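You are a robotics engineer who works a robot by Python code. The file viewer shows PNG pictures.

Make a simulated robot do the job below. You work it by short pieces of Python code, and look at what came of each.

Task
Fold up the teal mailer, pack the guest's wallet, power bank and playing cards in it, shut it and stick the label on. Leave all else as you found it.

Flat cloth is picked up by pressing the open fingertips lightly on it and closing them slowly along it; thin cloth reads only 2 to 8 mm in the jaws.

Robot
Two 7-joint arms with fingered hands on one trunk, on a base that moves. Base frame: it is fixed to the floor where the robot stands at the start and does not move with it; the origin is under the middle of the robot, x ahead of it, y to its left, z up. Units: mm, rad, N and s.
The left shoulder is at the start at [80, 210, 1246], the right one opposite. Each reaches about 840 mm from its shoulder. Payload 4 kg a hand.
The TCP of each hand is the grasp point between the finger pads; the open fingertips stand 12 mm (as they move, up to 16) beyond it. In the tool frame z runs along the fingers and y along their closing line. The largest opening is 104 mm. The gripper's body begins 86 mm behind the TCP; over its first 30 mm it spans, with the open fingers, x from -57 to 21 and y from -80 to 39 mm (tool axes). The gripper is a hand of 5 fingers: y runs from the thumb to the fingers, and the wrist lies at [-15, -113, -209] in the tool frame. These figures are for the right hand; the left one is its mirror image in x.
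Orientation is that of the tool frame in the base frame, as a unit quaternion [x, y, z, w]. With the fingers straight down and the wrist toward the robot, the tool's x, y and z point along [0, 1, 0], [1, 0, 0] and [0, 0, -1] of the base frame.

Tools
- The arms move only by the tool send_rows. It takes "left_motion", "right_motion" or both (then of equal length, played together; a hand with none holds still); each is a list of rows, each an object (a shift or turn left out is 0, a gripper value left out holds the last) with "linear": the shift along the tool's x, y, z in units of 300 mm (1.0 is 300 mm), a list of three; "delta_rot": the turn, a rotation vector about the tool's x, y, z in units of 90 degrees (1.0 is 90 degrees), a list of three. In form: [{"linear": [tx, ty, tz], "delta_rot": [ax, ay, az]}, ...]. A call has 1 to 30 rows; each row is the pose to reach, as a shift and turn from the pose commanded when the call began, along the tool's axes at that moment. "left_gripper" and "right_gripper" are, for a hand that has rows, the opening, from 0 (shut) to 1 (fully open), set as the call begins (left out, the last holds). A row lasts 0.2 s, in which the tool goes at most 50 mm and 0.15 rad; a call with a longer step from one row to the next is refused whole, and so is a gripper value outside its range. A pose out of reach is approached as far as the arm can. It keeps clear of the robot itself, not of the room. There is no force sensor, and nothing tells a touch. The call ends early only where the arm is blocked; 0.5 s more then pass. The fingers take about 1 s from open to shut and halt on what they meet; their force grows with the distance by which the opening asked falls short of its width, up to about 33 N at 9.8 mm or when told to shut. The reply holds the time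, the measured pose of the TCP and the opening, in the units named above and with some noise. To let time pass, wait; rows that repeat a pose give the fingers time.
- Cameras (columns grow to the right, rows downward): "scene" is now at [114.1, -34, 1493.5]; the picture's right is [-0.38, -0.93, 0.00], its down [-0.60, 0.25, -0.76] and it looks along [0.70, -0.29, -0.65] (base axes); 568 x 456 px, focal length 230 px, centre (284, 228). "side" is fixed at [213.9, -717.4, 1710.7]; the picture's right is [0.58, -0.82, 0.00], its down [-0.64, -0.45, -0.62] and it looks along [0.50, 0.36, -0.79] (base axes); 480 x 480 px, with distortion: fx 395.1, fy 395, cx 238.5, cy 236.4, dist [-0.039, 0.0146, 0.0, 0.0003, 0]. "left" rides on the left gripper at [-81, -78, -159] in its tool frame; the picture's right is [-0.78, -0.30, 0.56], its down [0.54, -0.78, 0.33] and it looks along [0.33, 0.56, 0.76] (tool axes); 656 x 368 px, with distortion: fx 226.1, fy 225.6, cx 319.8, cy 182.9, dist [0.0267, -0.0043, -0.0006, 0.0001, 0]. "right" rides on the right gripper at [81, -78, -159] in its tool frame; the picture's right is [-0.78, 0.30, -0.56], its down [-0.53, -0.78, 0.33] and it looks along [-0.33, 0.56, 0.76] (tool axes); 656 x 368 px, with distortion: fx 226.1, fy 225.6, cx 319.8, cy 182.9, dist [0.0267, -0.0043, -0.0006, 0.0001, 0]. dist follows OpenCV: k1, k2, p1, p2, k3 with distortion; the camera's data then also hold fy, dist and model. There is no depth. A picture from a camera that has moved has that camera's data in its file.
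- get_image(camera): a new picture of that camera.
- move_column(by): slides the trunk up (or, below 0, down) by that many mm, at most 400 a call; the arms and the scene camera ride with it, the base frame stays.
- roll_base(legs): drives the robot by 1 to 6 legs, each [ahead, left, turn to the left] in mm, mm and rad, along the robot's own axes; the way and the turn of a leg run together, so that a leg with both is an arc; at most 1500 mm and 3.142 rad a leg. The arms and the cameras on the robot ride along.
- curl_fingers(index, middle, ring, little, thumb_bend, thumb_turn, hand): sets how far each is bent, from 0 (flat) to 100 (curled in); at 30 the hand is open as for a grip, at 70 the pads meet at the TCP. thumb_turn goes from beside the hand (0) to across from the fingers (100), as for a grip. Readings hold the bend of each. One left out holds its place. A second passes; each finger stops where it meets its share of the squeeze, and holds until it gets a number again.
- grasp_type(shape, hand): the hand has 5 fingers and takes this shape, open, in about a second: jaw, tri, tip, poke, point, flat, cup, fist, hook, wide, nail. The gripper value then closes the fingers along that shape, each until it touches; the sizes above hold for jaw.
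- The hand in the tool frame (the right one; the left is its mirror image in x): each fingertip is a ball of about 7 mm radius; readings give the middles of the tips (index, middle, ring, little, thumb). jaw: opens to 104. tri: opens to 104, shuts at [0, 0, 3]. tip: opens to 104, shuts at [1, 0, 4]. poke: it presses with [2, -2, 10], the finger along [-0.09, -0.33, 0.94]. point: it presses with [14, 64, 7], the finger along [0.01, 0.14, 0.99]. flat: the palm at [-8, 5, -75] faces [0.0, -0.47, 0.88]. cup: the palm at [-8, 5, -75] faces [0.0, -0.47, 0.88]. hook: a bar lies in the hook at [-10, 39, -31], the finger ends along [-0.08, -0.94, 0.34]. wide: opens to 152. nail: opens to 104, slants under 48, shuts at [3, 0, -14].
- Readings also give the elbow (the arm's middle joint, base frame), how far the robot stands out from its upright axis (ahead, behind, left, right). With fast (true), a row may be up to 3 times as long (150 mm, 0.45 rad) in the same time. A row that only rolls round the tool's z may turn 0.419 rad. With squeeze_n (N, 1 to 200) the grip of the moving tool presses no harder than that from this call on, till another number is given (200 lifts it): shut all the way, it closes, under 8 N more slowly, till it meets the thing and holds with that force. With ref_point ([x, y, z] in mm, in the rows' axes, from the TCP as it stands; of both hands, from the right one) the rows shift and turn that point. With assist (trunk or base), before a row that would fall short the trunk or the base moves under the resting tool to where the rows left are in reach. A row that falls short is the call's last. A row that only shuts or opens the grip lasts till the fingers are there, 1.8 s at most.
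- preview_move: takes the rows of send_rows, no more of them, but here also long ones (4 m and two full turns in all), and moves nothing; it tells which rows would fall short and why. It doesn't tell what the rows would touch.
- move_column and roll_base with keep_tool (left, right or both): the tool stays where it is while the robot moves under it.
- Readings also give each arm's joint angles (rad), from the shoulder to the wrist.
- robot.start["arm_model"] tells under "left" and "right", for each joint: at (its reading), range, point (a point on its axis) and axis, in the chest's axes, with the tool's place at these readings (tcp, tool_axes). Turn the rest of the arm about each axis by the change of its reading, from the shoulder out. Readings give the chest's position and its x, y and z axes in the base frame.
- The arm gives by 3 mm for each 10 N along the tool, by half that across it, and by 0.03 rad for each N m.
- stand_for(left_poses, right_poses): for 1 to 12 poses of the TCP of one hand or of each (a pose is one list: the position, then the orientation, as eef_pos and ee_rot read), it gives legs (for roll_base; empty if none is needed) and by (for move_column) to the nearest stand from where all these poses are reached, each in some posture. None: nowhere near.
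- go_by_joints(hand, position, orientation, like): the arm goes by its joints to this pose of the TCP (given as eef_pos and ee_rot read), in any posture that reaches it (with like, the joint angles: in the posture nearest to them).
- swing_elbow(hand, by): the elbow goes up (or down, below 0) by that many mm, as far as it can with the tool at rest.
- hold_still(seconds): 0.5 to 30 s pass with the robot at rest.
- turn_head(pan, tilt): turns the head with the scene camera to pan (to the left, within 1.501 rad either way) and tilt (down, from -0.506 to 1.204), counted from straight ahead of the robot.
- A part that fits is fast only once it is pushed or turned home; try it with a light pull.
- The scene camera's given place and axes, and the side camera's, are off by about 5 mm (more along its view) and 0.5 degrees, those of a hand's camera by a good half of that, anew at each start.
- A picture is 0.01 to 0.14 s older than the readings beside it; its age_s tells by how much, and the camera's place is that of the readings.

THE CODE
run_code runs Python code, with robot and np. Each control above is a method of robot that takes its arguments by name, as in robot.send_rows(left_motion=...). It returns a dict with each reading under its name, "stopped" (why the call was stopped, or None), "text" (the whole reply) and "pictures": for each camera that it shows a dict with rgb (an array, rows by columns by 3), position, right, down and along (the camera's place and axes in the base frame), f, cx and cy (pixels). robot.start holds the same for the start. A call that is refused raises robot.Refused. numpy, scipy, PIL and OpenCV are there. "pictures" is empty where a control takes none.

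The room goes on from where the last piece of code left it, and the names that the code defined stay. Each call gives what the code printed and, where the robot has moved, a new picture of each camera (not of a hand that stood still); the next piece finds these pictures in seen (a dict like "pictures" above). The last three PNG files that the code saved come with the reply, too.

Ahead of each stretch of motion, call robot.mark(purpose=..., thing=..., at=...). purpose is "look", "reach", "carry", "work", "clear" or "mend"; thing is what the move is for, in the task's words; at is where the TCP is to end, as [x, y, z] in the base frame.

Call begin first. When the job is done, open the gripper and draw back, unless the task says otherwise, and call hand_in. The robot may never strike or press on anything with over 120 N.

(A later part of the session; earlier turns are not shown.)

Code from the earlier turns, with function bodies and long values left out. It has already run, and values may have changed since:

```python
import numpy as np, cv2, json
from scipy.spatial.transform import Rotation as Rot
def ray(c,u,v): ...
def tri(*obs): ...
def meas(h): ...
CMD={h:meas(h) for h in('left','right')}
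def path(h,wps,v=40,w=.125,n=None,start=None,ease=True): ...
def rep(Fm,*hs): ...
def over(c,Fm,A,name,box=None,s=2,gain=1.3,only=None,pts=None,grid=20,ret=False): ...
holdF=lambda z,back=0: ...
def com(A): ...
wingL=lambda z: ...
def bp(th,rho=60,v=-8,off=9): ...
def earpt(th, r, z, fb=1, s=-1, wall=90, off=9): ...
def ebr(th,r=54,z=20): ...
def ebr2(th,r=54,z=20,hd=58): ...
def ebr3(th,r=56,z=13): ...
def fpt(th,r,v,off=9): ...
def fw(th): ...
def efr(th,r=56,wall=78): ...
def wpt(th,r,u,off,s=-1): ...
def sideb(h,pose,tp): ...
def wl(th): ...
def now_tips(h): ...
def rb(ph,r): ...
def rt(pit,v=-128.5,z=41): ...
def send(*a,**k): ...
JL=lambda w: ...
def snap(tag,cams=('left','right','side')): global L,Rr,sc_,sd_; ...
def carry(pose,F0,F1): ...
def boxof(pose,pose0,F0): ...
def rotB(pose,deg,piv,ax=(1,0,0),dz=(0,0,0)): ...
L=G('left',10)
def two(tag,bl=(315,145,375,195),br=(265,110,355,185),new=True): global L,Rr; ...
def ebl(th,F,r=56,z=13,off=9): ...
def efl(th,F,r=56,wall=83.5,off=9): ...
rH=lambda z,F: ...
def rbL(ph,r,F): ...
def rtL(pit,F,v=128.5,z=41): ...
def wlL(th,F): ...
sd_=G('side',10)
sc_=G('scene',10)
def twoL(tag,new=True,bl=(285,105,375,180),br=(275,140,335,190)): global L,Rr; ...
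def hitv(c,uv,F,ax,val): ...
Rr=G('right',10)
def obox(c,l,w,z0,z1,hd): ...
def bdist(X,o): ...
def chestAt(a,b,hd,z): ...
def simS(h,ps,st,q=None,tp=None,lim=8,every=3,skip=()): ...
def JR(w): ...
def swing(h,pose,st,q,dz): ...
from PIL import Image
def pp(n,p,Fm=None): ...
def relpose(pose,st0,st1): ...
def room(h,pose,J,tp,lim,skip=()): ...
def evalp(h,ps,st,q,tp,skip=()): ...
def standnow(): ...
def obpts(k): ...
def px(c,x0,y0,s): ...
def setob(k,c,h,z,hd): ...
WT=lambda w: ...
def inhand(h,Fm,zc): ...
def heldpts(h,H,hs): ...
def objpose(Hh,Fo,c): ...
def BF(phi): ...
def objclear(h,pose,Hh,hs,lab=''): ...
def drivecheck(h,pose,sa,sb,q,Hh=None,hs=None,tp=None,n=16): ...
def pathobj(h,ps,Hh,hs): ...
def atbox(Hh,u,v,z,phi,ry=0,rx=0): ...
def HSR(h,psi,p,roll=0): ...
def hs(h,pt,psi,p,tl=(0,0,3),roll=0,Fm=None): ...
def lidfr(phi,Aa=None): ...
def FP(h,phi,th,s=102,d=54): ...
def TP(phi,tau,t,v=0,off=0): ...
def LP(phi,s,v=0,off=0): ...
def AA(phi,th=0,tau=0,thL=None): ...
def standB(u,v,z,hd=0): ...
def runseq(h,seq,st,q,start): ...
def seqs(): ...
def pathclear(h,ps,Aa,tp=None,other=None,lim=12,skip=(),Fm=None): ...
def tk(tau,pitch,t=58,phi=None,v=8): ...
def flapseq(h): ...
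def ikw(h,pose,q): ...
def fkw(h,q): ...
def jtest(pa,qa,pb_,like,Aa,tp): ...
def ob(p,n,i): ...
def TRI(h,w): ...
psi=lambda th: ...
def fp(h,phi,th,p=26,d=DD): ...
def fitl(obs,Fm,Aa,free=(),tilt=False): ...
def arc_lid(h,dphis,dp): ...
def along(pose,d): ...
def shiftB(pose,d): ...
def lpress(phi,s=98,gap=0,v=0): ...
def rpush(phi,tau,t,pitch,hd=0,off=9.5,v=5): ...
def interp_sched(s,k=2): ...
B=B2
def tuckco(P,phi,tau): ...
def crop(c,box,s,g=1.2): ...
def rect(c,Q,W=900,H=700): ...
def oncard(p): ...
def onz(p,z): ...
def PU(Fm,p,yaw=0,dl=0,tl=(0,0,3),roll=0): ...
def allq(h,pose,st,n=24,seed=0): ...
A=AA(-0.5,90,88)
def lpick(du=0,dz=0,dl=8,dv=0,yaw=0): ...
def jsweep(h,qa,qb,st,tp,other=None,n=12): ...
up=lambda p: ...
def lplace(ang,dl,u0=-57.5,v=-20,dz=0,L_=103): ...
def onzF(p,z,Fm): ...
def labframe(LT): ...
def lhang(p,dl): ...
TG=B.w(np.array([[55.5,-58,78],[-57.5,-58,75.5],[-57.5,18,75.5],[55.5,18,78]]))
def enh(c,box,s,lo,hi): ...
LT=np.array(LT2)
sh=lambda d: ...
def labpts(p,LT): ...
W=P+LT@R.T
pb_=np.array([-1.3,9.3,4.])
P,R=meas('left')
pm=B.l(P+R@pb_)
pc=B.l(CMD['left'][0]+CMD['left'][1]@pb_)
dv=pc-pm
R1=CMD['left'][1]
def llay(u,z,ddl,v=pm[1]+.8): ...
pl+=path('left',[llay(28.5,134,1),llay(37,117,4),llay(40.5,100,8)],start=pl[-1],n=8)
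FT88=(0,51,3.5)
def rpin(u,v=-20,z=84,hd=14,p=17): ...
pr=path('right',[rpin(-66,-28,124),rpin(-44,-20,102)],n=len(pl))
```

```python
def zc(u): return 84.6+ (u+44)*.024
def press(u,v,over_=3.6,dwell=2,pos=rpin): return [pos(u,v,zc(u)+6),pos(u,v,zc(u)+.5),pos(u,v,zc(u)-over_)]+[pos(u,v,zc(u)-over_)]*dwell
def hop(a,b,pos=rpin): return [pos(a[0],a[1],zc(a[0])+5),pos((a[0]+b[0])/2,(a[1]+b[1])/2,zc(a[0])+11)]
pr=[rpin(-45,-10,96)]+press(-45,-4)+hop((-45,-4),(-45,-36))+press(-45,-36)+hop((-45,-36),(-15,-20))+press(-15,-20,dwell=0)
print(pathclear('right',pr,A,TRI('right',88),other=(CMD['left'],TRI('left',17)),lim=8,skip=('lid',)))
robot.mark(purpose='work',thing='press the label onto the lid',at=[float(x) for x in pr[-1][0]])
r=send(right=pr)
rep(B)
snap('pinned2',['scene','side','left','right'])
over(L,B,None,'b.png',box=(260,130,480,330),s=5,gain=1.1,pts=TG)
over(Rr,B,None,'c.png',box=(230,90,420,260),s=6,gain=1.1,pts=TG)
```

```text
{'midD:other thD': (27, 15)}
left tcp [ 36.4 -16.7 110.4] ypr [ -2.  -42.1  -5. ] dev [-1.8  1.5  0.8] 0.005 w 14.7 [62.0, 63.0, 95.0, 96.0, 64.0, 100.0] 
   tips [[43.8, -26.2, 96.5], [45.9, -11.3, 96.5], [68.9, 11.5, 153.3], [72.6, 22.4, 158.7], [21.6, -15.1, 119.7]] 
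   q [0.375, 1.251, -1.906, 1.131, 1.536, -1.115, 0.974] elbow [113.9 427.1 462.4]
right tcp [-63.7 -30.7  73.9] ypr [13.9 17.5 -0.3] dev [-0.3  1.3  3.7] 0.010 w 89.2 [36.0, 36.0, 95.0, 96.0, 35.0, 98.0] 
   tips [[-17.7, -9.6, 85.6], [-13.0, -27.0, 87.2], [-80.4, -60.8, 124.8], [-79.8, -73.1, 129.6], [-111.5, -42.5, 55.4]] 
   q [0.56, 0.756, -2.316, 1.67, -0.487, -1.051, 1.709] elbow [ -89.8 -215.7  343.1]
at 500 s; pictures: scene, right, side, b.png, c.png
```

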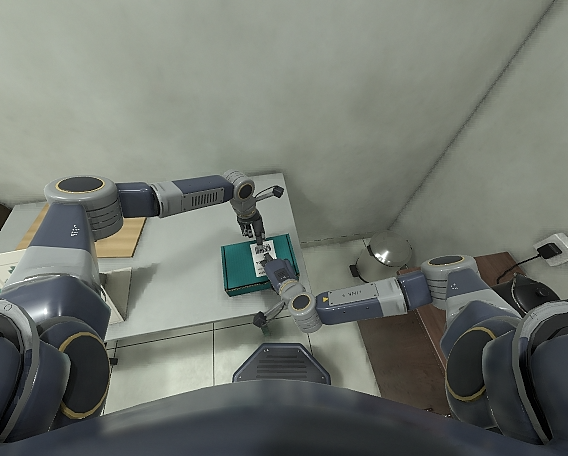

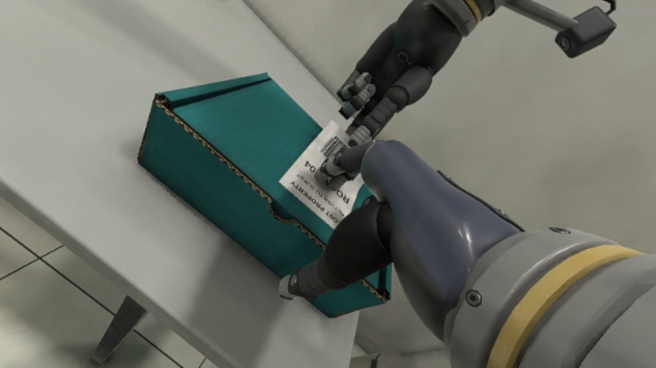

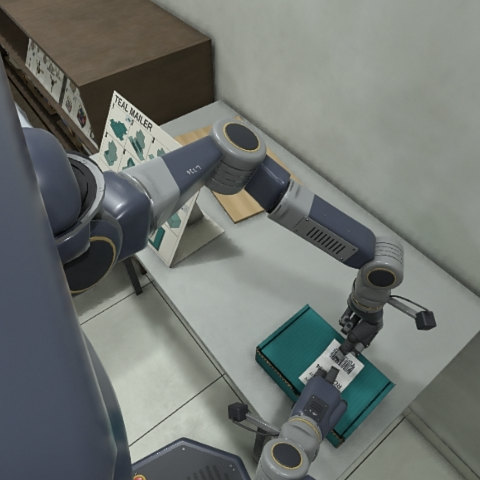

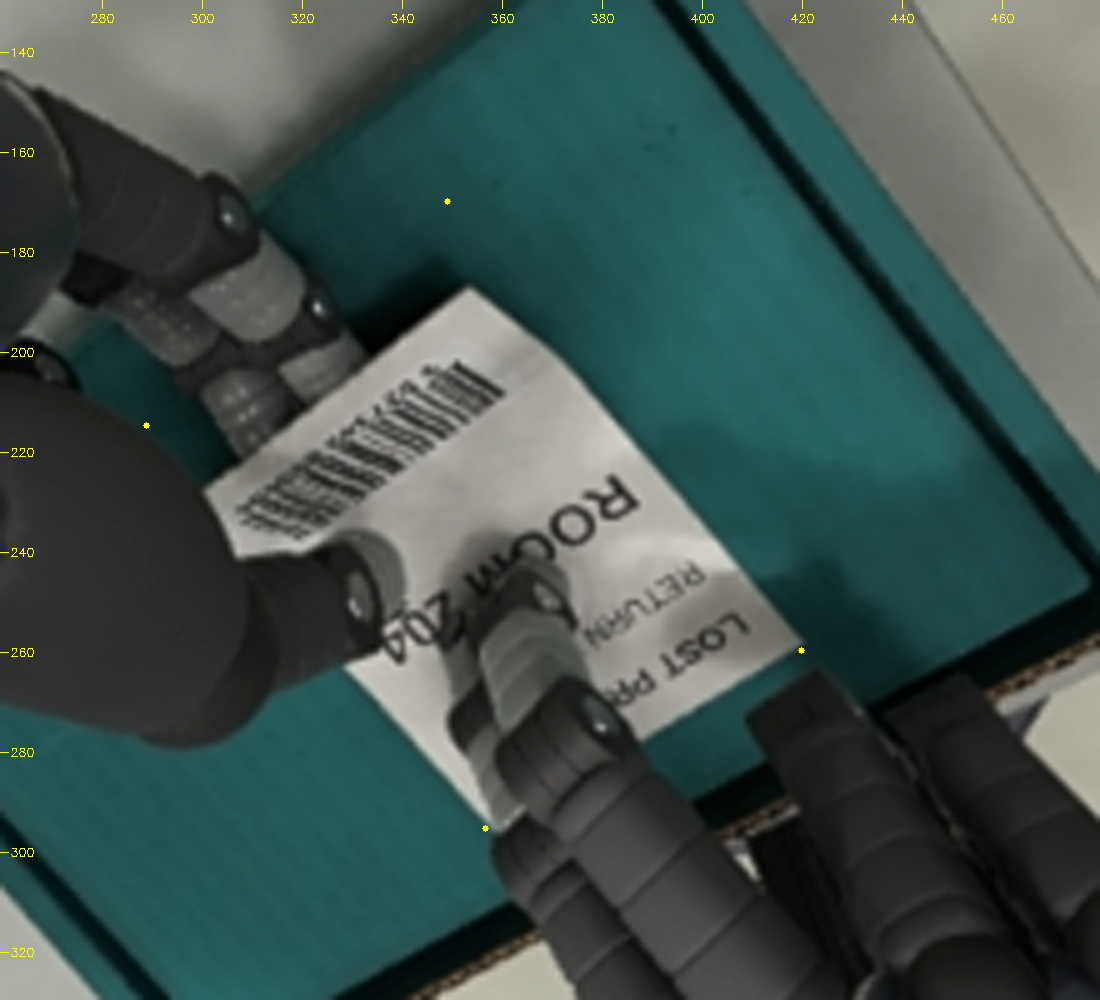

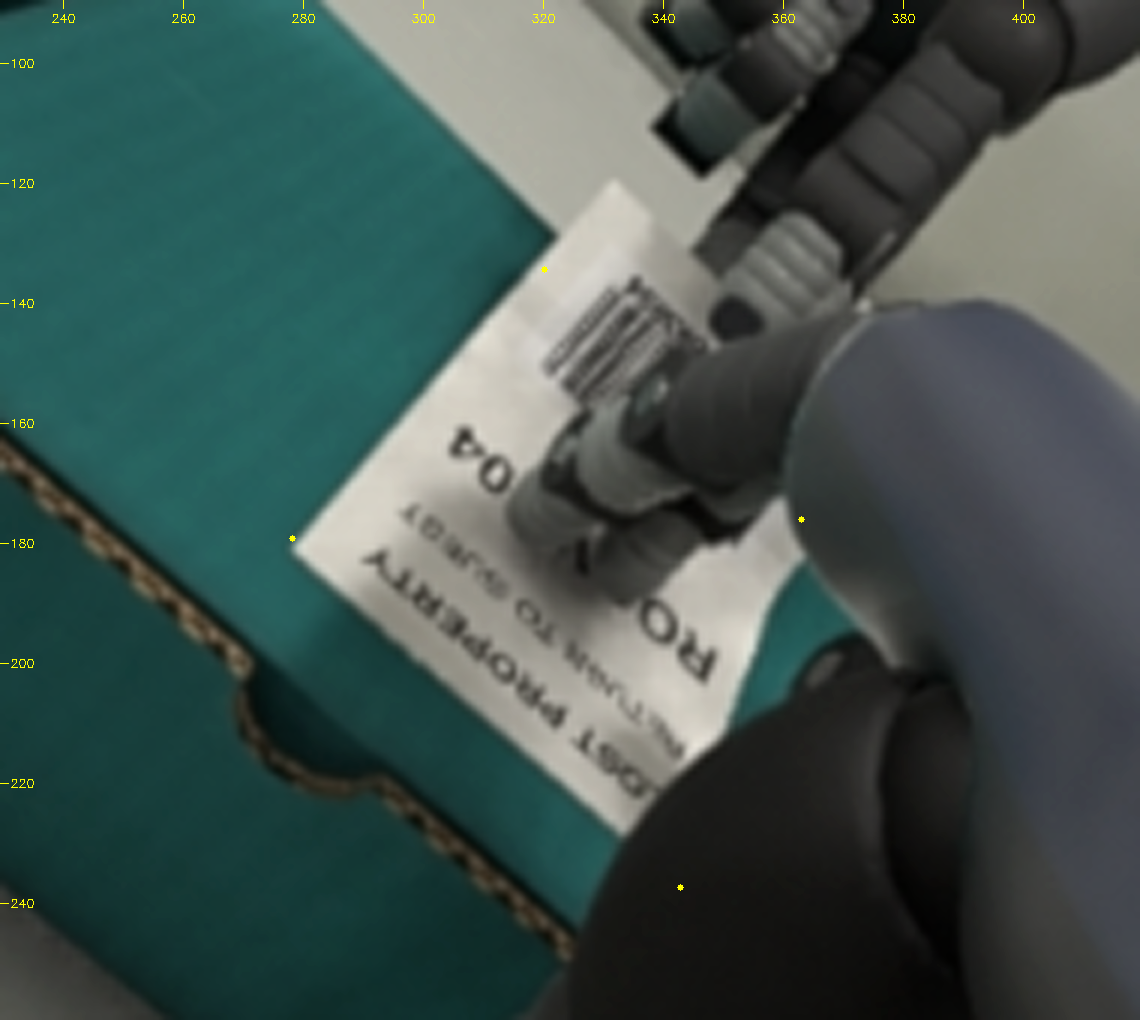

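```python
Image.fromarray(crop(sd_,(290,325,380,410),11,1.1)).save('a.png')
Image.fromarray(crop(sc_,(238,220,290,290),14,1.1)).save('b.png')
l_=px(L,260,130,5);r_=px(Rr,230,90,6)
X,e=tri(l_(570,365),r_(772,600));print('kink R',B.l(X).round(1),e)
print('on lid: kinkR',onzF(l_(570,365),78,B),onzF(r_(772,600),78,B),'farR',onzF(l_(803,645),76,B),'farL',onzF(l_(497,833),76,B),onzF(r_(293,549),76,B))
def onv(p,v):
    c0,r0_=ray(*p);c0=B.l(c0);r0_=B.R.T@r0_;return (c0+(v-c0[1])/r0_[1]*r0_).round(1)
print('R edge',[onv(l_(*p),-59) for p in((468,287),(515,322),(555,352),(585,385),(640,450))])
print('L edge',[onv(r_(*p),17) for p in((615,180),(555,238),(480,325),(420,395))])
```

```text
kink R [ 17.4 -56.6  79.6] [0.7, 0.7]
on lid: kinkR [ 16.6 -57.1  78. ] [ 20.6 -56.9  78. ] farR [-56.2 -58.9  76. ] farL [-59.2  16.4  76. ] [-59.7  17.   76. ]
R edge [array([ 50.5, -59. , 129.8]), array([ 38.5, -59. , 114.1]), array([ 26.3, -59. ,  98.2]), array([ 17.1, -59. ,  93.7]), array([ -0.1, -59. ,  89.1])]
L edge [array([-321.4,   17. ,  245.7]), array([-281.7,   17. ,  235.9]), array([-310.1,   17. ,  259.6]), array([-368.8,   17. ,  307. ])]
at 500 s; pictures: a.png, b.png
```

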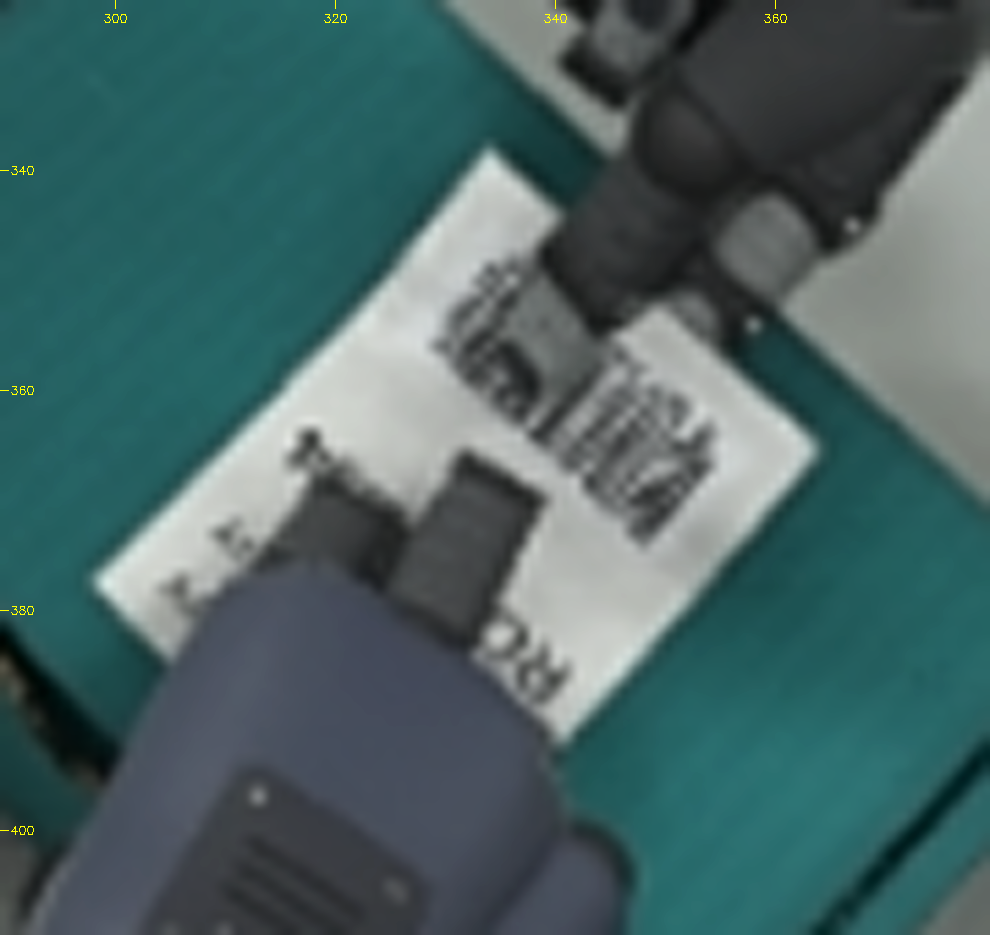

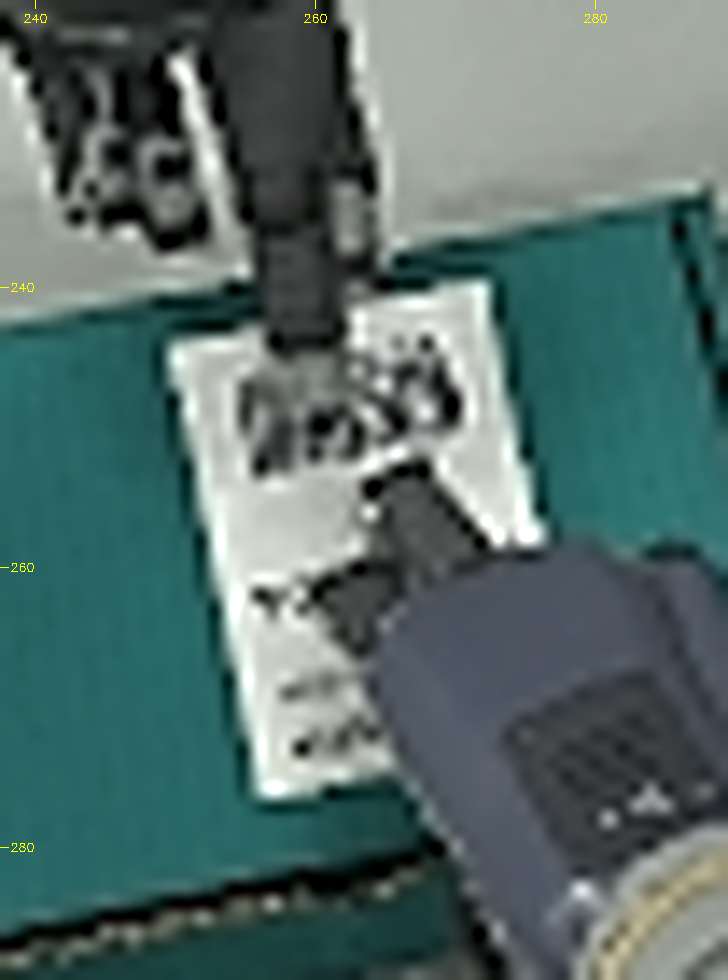

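```python
s_=px(sd_,290,325,11);c_=px(sc_,238,220,14)
for nm,o in(('near R',(s_(820,447),l_(468,287),c_(489,282))),('near L',(s_(489,147),r_(615,180),c_(168,342))),('far L',(s_(92,580),r_(293,549),l_(497,833),c_(255,803)))):
    X,e=tri(*o);print(nm,B.l(X).round(1),e)
print('R edge by side',[onv(s_(*p),-57.5) for p in((820,447),(740,545),(640,655),(570,735))])
print('L edge by side',[onv(s_(*p),18) for p in((489,147),(440,205),(385,280),(330,335),(270,400),(92,580))])
P,R=meas('left');print('bond',B.l(P+R@pb_))
for ddl,u,z in((20,36,101),(30,32,103),(40,28,104),(50,24,105),(50,35,95)):
    p=llay(u,z,ddl);print(ddl,pathclear('left',[p],A,TRI('left',17),other=(meas('right'),TRI('right',88)),lim=12),pathclear('left',[p],A,np.vstack([TRI('left',17)[:4],[[-52,10,-45]]]),other=(meas('right'),TRI('right',88)),lim=-5))
```

```text
near R [ 46.1 -56.8 108.9] [0.2, 1.0, 0.9]
near L [ 46.7  19.7 105.7] [0.7, 0.1, 0.8]
far L [-58.5  16.8  75.9] [0.7, 0.7, 0.8, 1.0]
R edge by side [array([ 41.6, -57.5, 118.4]), array([ 31.6, -57.5,  86.8]), array([  9.4, -57.5,  70.5]), array([ -4.1, -57.5,  52.5])]
L edge by side [array([ 40.3,  18. , 117.8]), array([ 29.6,  18. , 107.7]), array([19.8, 18. , 88. ]), array([ 5.4, 18. , 84.8]), array([-9.2, 18. , 77.1]), array([-54.4,  18. ,  64.9])]
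bond [ 40.5 -19.  101.4]
20 {'midD:lid': (11, 0), 'thD:other midD': (21, 0)} {}
30 {'thD:other midD': (15, 0)} {}
40 {'thD:other midD': (9, 0)} {'thM:other midP': (30, 0)}
50 {'thD:other midP': (1, 0)} {'thM:other midP': (18, 0)}
50 {'idxD:lid': (11, 0), 'midD:lid': (9, 0), 'thD:lid': (10, 0), 'thM:other midP': (7, 0)} {'thM:other midP': (18, 0)}
at 500 s; pictures: none, as the robot has not moved
```

```python
ft_=np.array([-1,16,4.]);c0=CMD['left'];f0=c0[0]+c0[1]@ft_
def lroll(ddl,d=(0,0,0),tw=0):
    Rr_=Rot.from_rotvec(B.R@np.array([0,-1.,0])*np.radians(ddl)).as_matrix()@c0[1]
    Rr_=Rot.from_rotvec(B.R@np.array([0,0,1.])*np.radians(tw)).as_matrix()@Rr_
    return (f0+B.R@np.array(d,float)-Rr_@ft_,Rr_)
print(B.l(f0))
pl=path('left',[lroll(36,(3,0,-2.5))],w=.09)
print(len(pl),pathclear('left',pl,A,TRI('left',17),other=(meas('right'),TRI('right',88)),lim=12))
simS('left',pl,None,tp=TRI('left',17),skip=('box',),every=4)
```

```text
[ 47.3 -20.7  96.1]
8 {'idxD:lid': (9, 4), 'midD:lid': (7, 3), 'thD:other midD': (21, 5), 'thD:other midP': (19, 6), 'thD:lid': (12, 7), 'thM:other midP': (17, 7)}
0 e0 [0.38, 1.26, -1.92, 1.16, 1.49, -1.08, 1.02] el [115. 428. 465.] wr [232. 180. 341.] {}
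4 e0 [0.41, 1.32, -2.1, 1.48, 0.96, -0.93, 1.59] el [119. 436. 486.] wr [146. 177. 336.] {}
7 e0 [0.39, 1.28, -2.18, 1.59, 0.57, -1.03, 1.91] el [117. 431. 474.] wr [ 95. 175. 318.] {}
at 500 s; pictures: none, as the robot has not moved
```

```python
robot.mark(purpose='mend',thing='peel the fingers off the label',at=[float(x) for x in pl[-1][0]])
r=send(left=pl)
rep(B)
snap('rolled',['scene','side','left','right'])
Image.fromarray(crop(sd_,(290,325,380,410),11,1.1)).save('a.png')
over(L,B,None,'b.png',box=(260,130,480,340),s=5,gain=1.1,pts=TG)
over(Rr,B,None,'c.png',box=(230,90,420,260),s=6,gain=1.1,pts=TG)
```

```text
left tcp [ 33.7 -15.7  98.7] ypr [-4.2 -6.1 -2.9] dev [-1.3  2.5 -0.5] 0.002 w 14.7 [62.0, 63.0, 95.0, 96.0, 64.0, 100.0] 
   tips [[47.9, -25.2, 91.8], [49.5, -10.3, 93.0], [34.6, 12.6, 152.5], [34.3, 23.5, 159.0], [16.2, -14.2, 97.5]] 
   q [0.4, 1.281, -2.178, 1.614, 0.562, -1.049, 1.913] elbow [117.7 432.  473. ]
right tcp [-63.2 -30.5  73.3] ypr [14.1 17.8 -0.3] dev [0.1 1.5 3.1] 0.016 w 89.6 [36.0, 36.0, 95.0, 96.0, 35.0, 98.0] 
   tips [[-17.4, -9.3, 85.3], [-12.6, -27.0, 85.1], [-80.1, -60.7, 124.1], [-79.5, -73.0, 128.9], [-110.9, -42.4, 54.5]] 
   q [0.562, 0.757, -2.316, 1.677, -0.489, -1.054, 1.707] elbow [ -88.1 -217.2  338.1]
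at 503 s; pictures: scene, left, side, a.png, b.png, c.png
```

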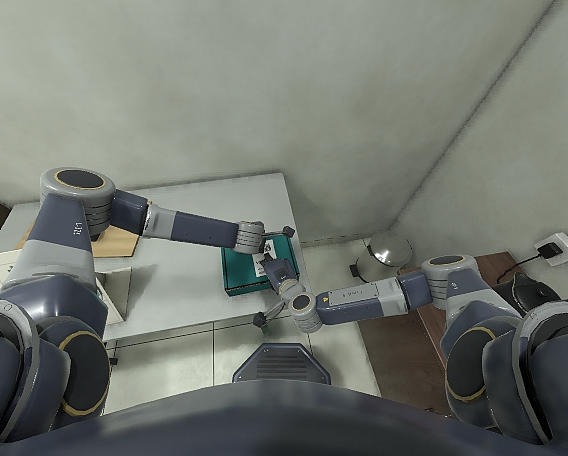

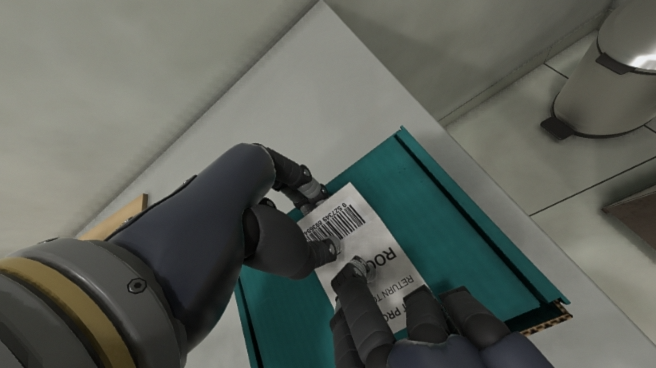

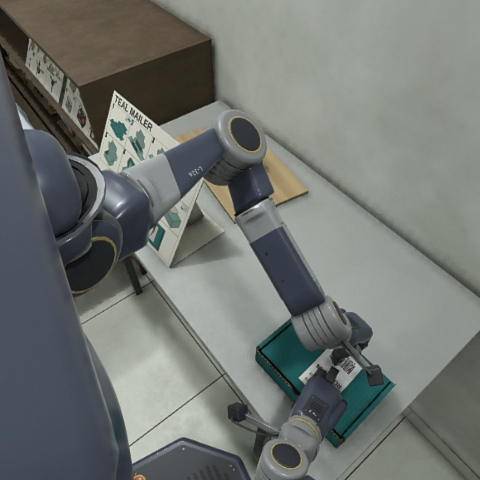

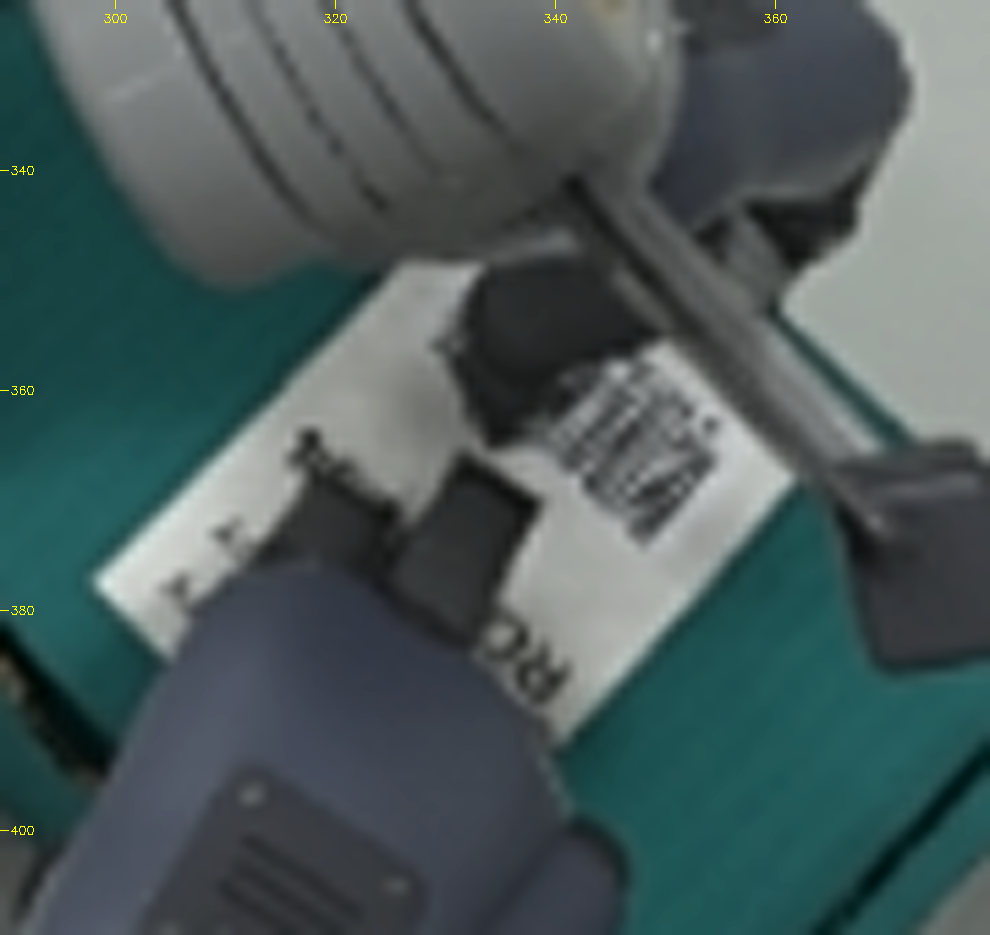

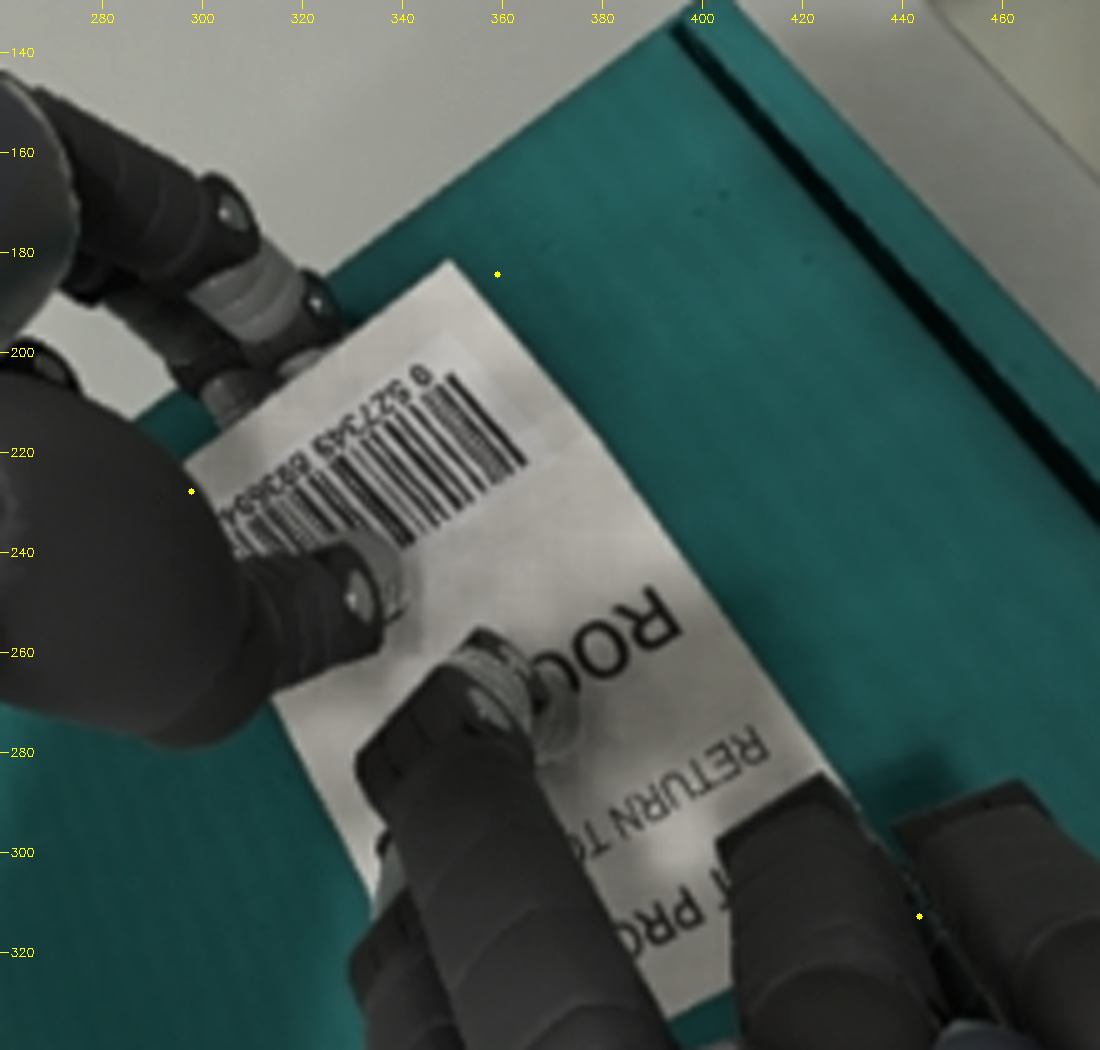

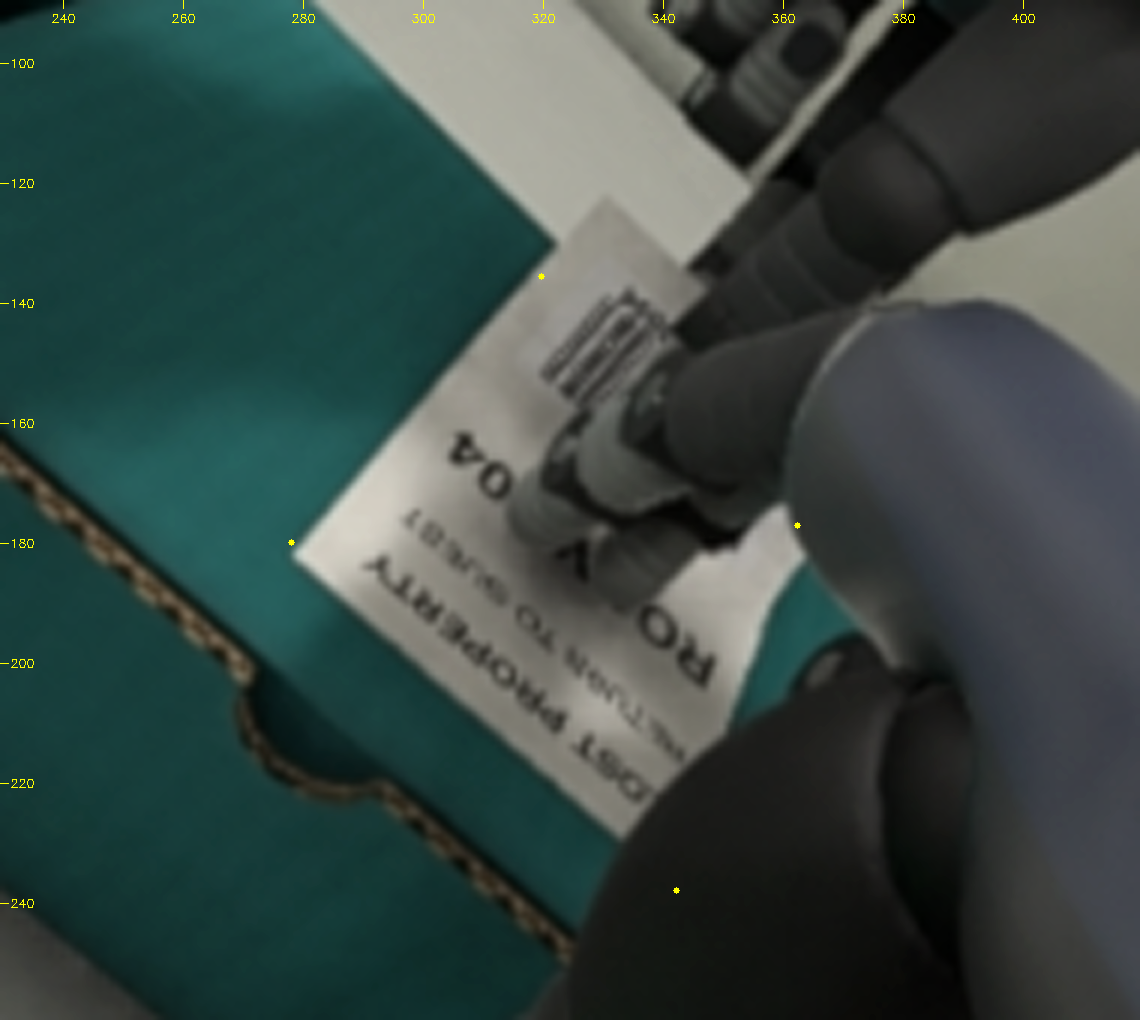

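```python
pl=[lroll(36,(3+d,0,-2.5-d*.25)) for d in(2.5,5.5,9)]
robot.mark(purpose='mend',thing='peel the fingers off the label',at=[float(x) for x in pl[-1][0]])
r=send(left=pl)
rep(B)
snap('pull1',['scene','side','left','right'])
over(sd_,B,A,'a.png',box=(240,290,410,460),s=6,gain=1.1,only=['oL','F'])
over(L,B,None,'b.png',box=(260,130,480,340),s=5,gain=1.1,pts=TG)
over(Rr,B,None,'c.png',box=(230,90,420,260),s=6,gain=1.1,pts=TG)
```

```text
left tcp [ 44.  -16.7  96.9] ypr [-4.1 -6.1 -2.9] dev [ 0.1  1.5 -0. ] 0.005 w 14.7 [62.0, 63.0, 95.0, 96.0, 64.0, 100.0] 
   tips [[58.3, -26.1, 90.0], [59.8, -11.2, 91.2], [44.8, 11.6, 150.7], [44.5, 22.5, 157.2], [26.5, -15.2, 95.8]] 
   q [0.4, 1.279, -2.173, 1.581, 0.572, -1.025, 1.89] elbow [116.9 434.  471.5]
right tcp [-62.9 -30.9  73.1] ypr [14.1 17.8 -0.3] dev [0.4 1.2 2.9] 0.016 w 89.6 [36.0, 36.0, 95.0, 96.0, 35.0, 98.0] 
   tips [[-17.1, -9.6, 85.1], [-12.3, -27.4, 84.9], [-79.8, -61.0, 123.9], [-79.2, -73.3, 128.7], [-110.6, -42.7, 54.3]] 
   q [0.562, 0.757, -2.316, 1.677, -0.489, -1.054, 1.707] elbow [ -88.1 -217.2  338.1]
at 504 s; pictures: scene, left, side, a.png, b.png, c.png
```

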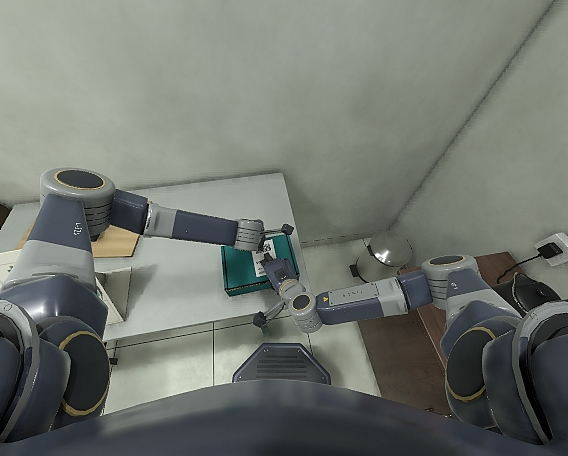

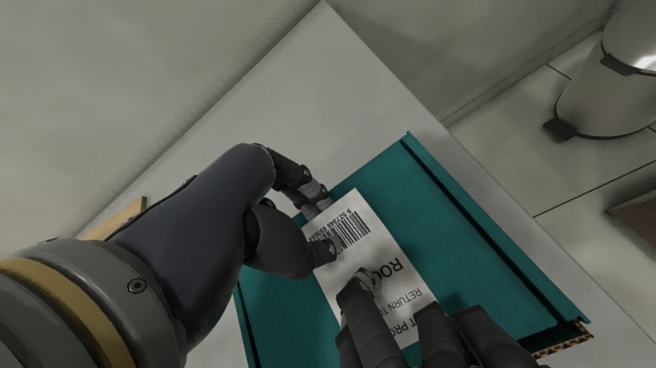

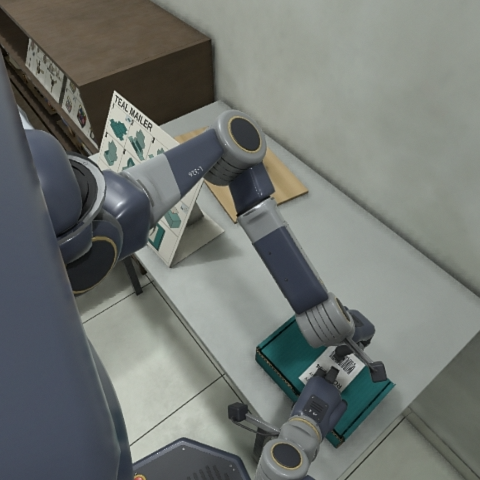

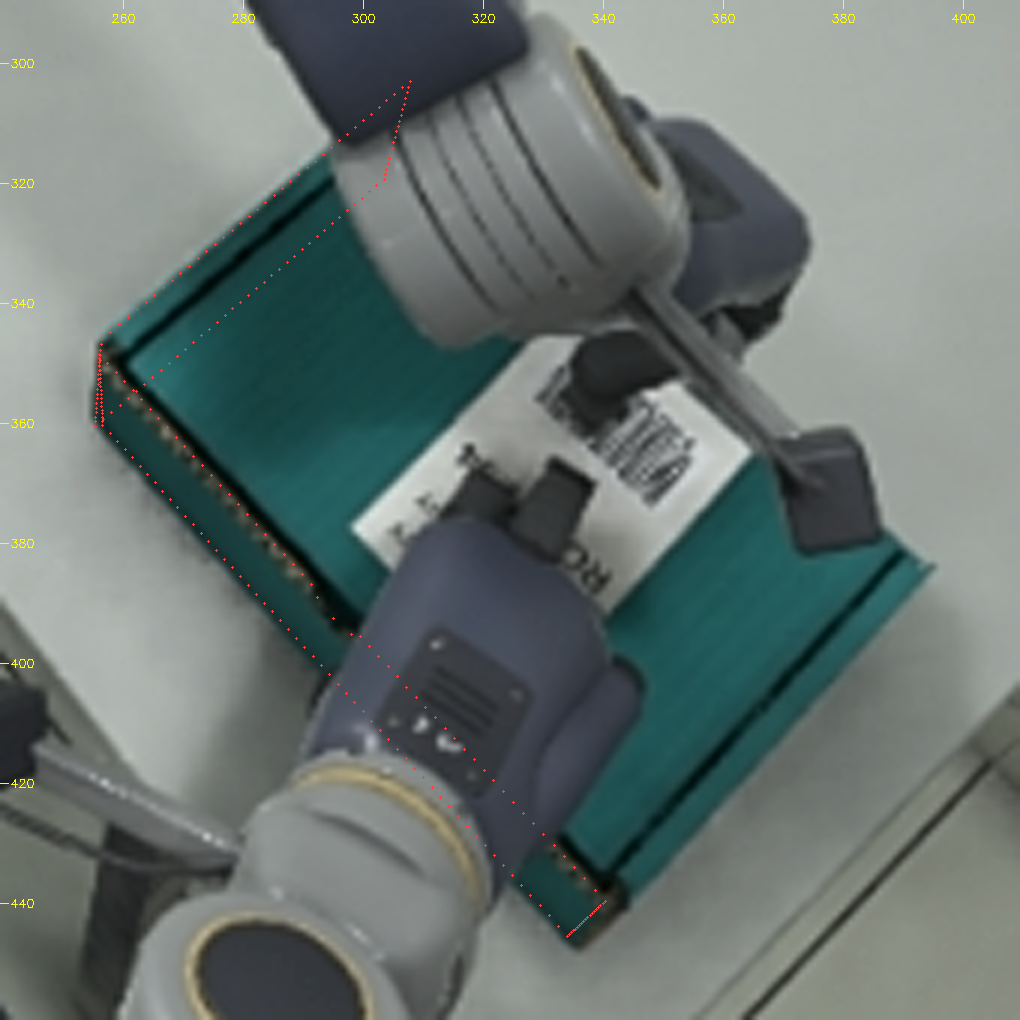

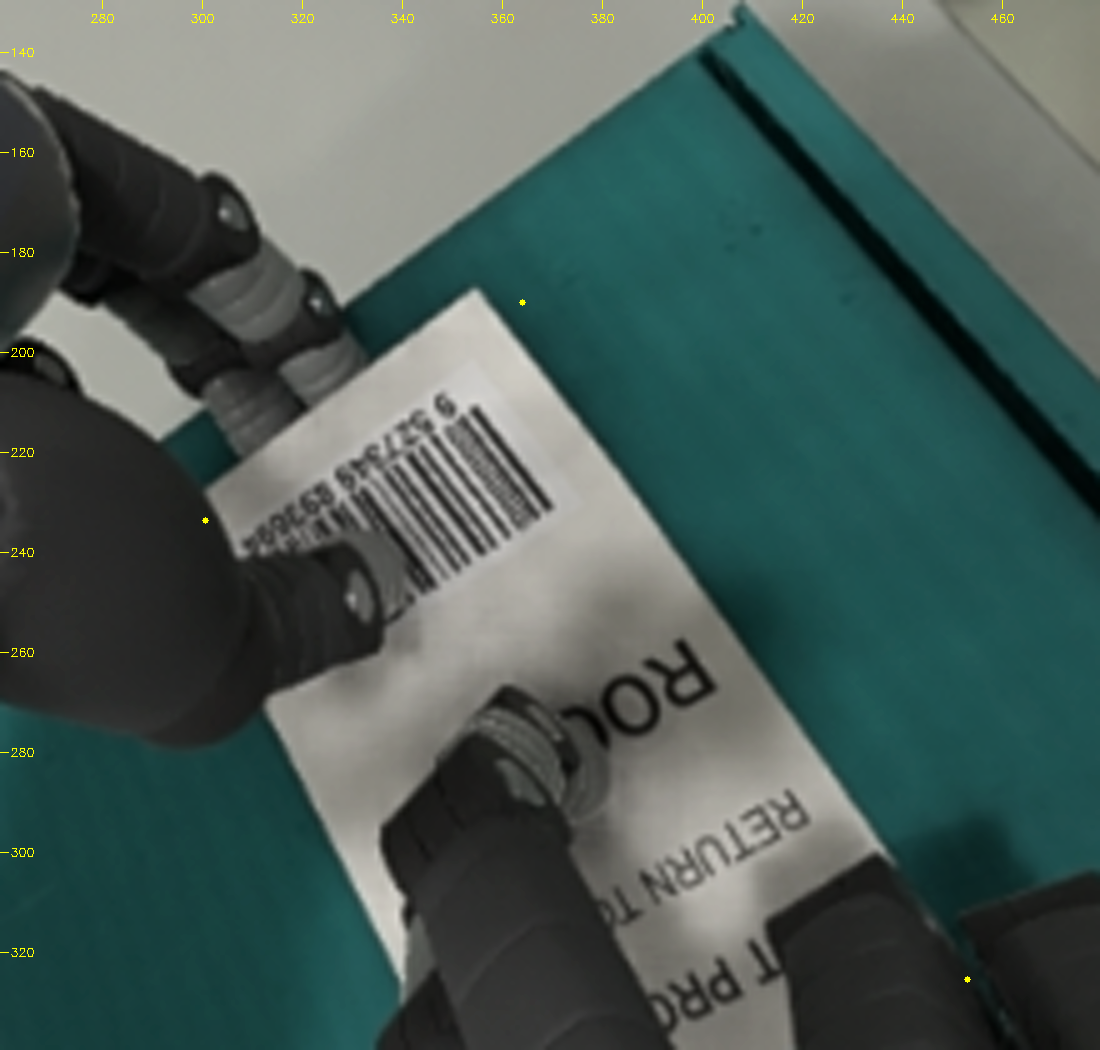

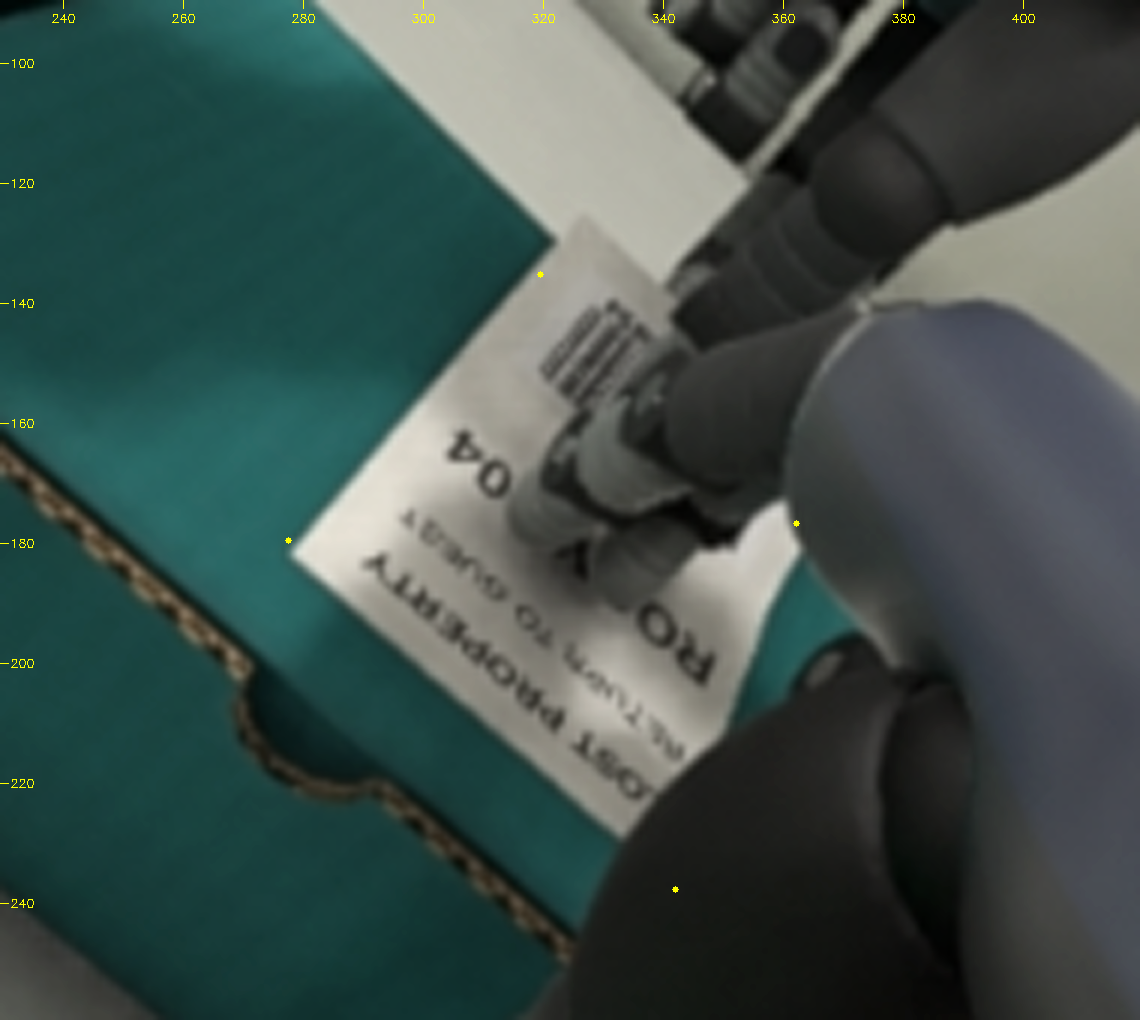

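```python
pl=[lroll(36,(12+d,0,-4.7)) for d in(4,9,14,18)]
robot.mark(purpose='clear',thing='label',at=[float(x) for x in pl[-1][0]])
r=send(left=pl)
rep(B)
snap('pull2',['scene','side','left','right'])
over(L,B,None,'b.png',box=(260,130,500,350),s=5,gain=1.1,pts=TG)
over(Rr,B,None,'c.png',box=(230,90,420,260),s=6,gain=1.1,pts=TG)
```

```text
left tcp [ 61.9 -15.6  97.2] ypr [-4.1 -6.1 -2.9] dev [-0.1  2.6  0.2] 0.005 w 14.7 [62.0, 63.0, 95.0, 96.0, 64.0, 100.0] 
   tips [[76.1, -25.0, 90.3], [77.7, -10.1, 91.5], [62.7, 12.7, 151.0], [62.4, 23.6, 157.5], [44.4, -14.1, 96.1]] 
   q [0.394, 1.286, -2.168, 1.52, 0.606, -0.977, 1.845] elbow [117.  432.4 478. ]
right tcp [-62.5 -31.8  73.6] ypr [14.1 17.8 -0.4] dev [0.8 0.3 3.4] 0.015 w 89.6 [36.0, 36.0, 95.0, 96.0, 35.0, 98.0] 
   tips [[-16.7, -10.5, 85.5], [-11.9, -26.7, 86.2], [-79.4, -61.9, 124.4], [-78.7, -74.1, 129.3], [-110.2, -43.7, 54.9]] 
   q [0.562, 0.754, -2.318, 1.669, -0.494, -1.051, 1.712] elbow [ -93.1 -215.7  342.4]
at 505 s; pictures: scene, left, side, b.png, c.png
```

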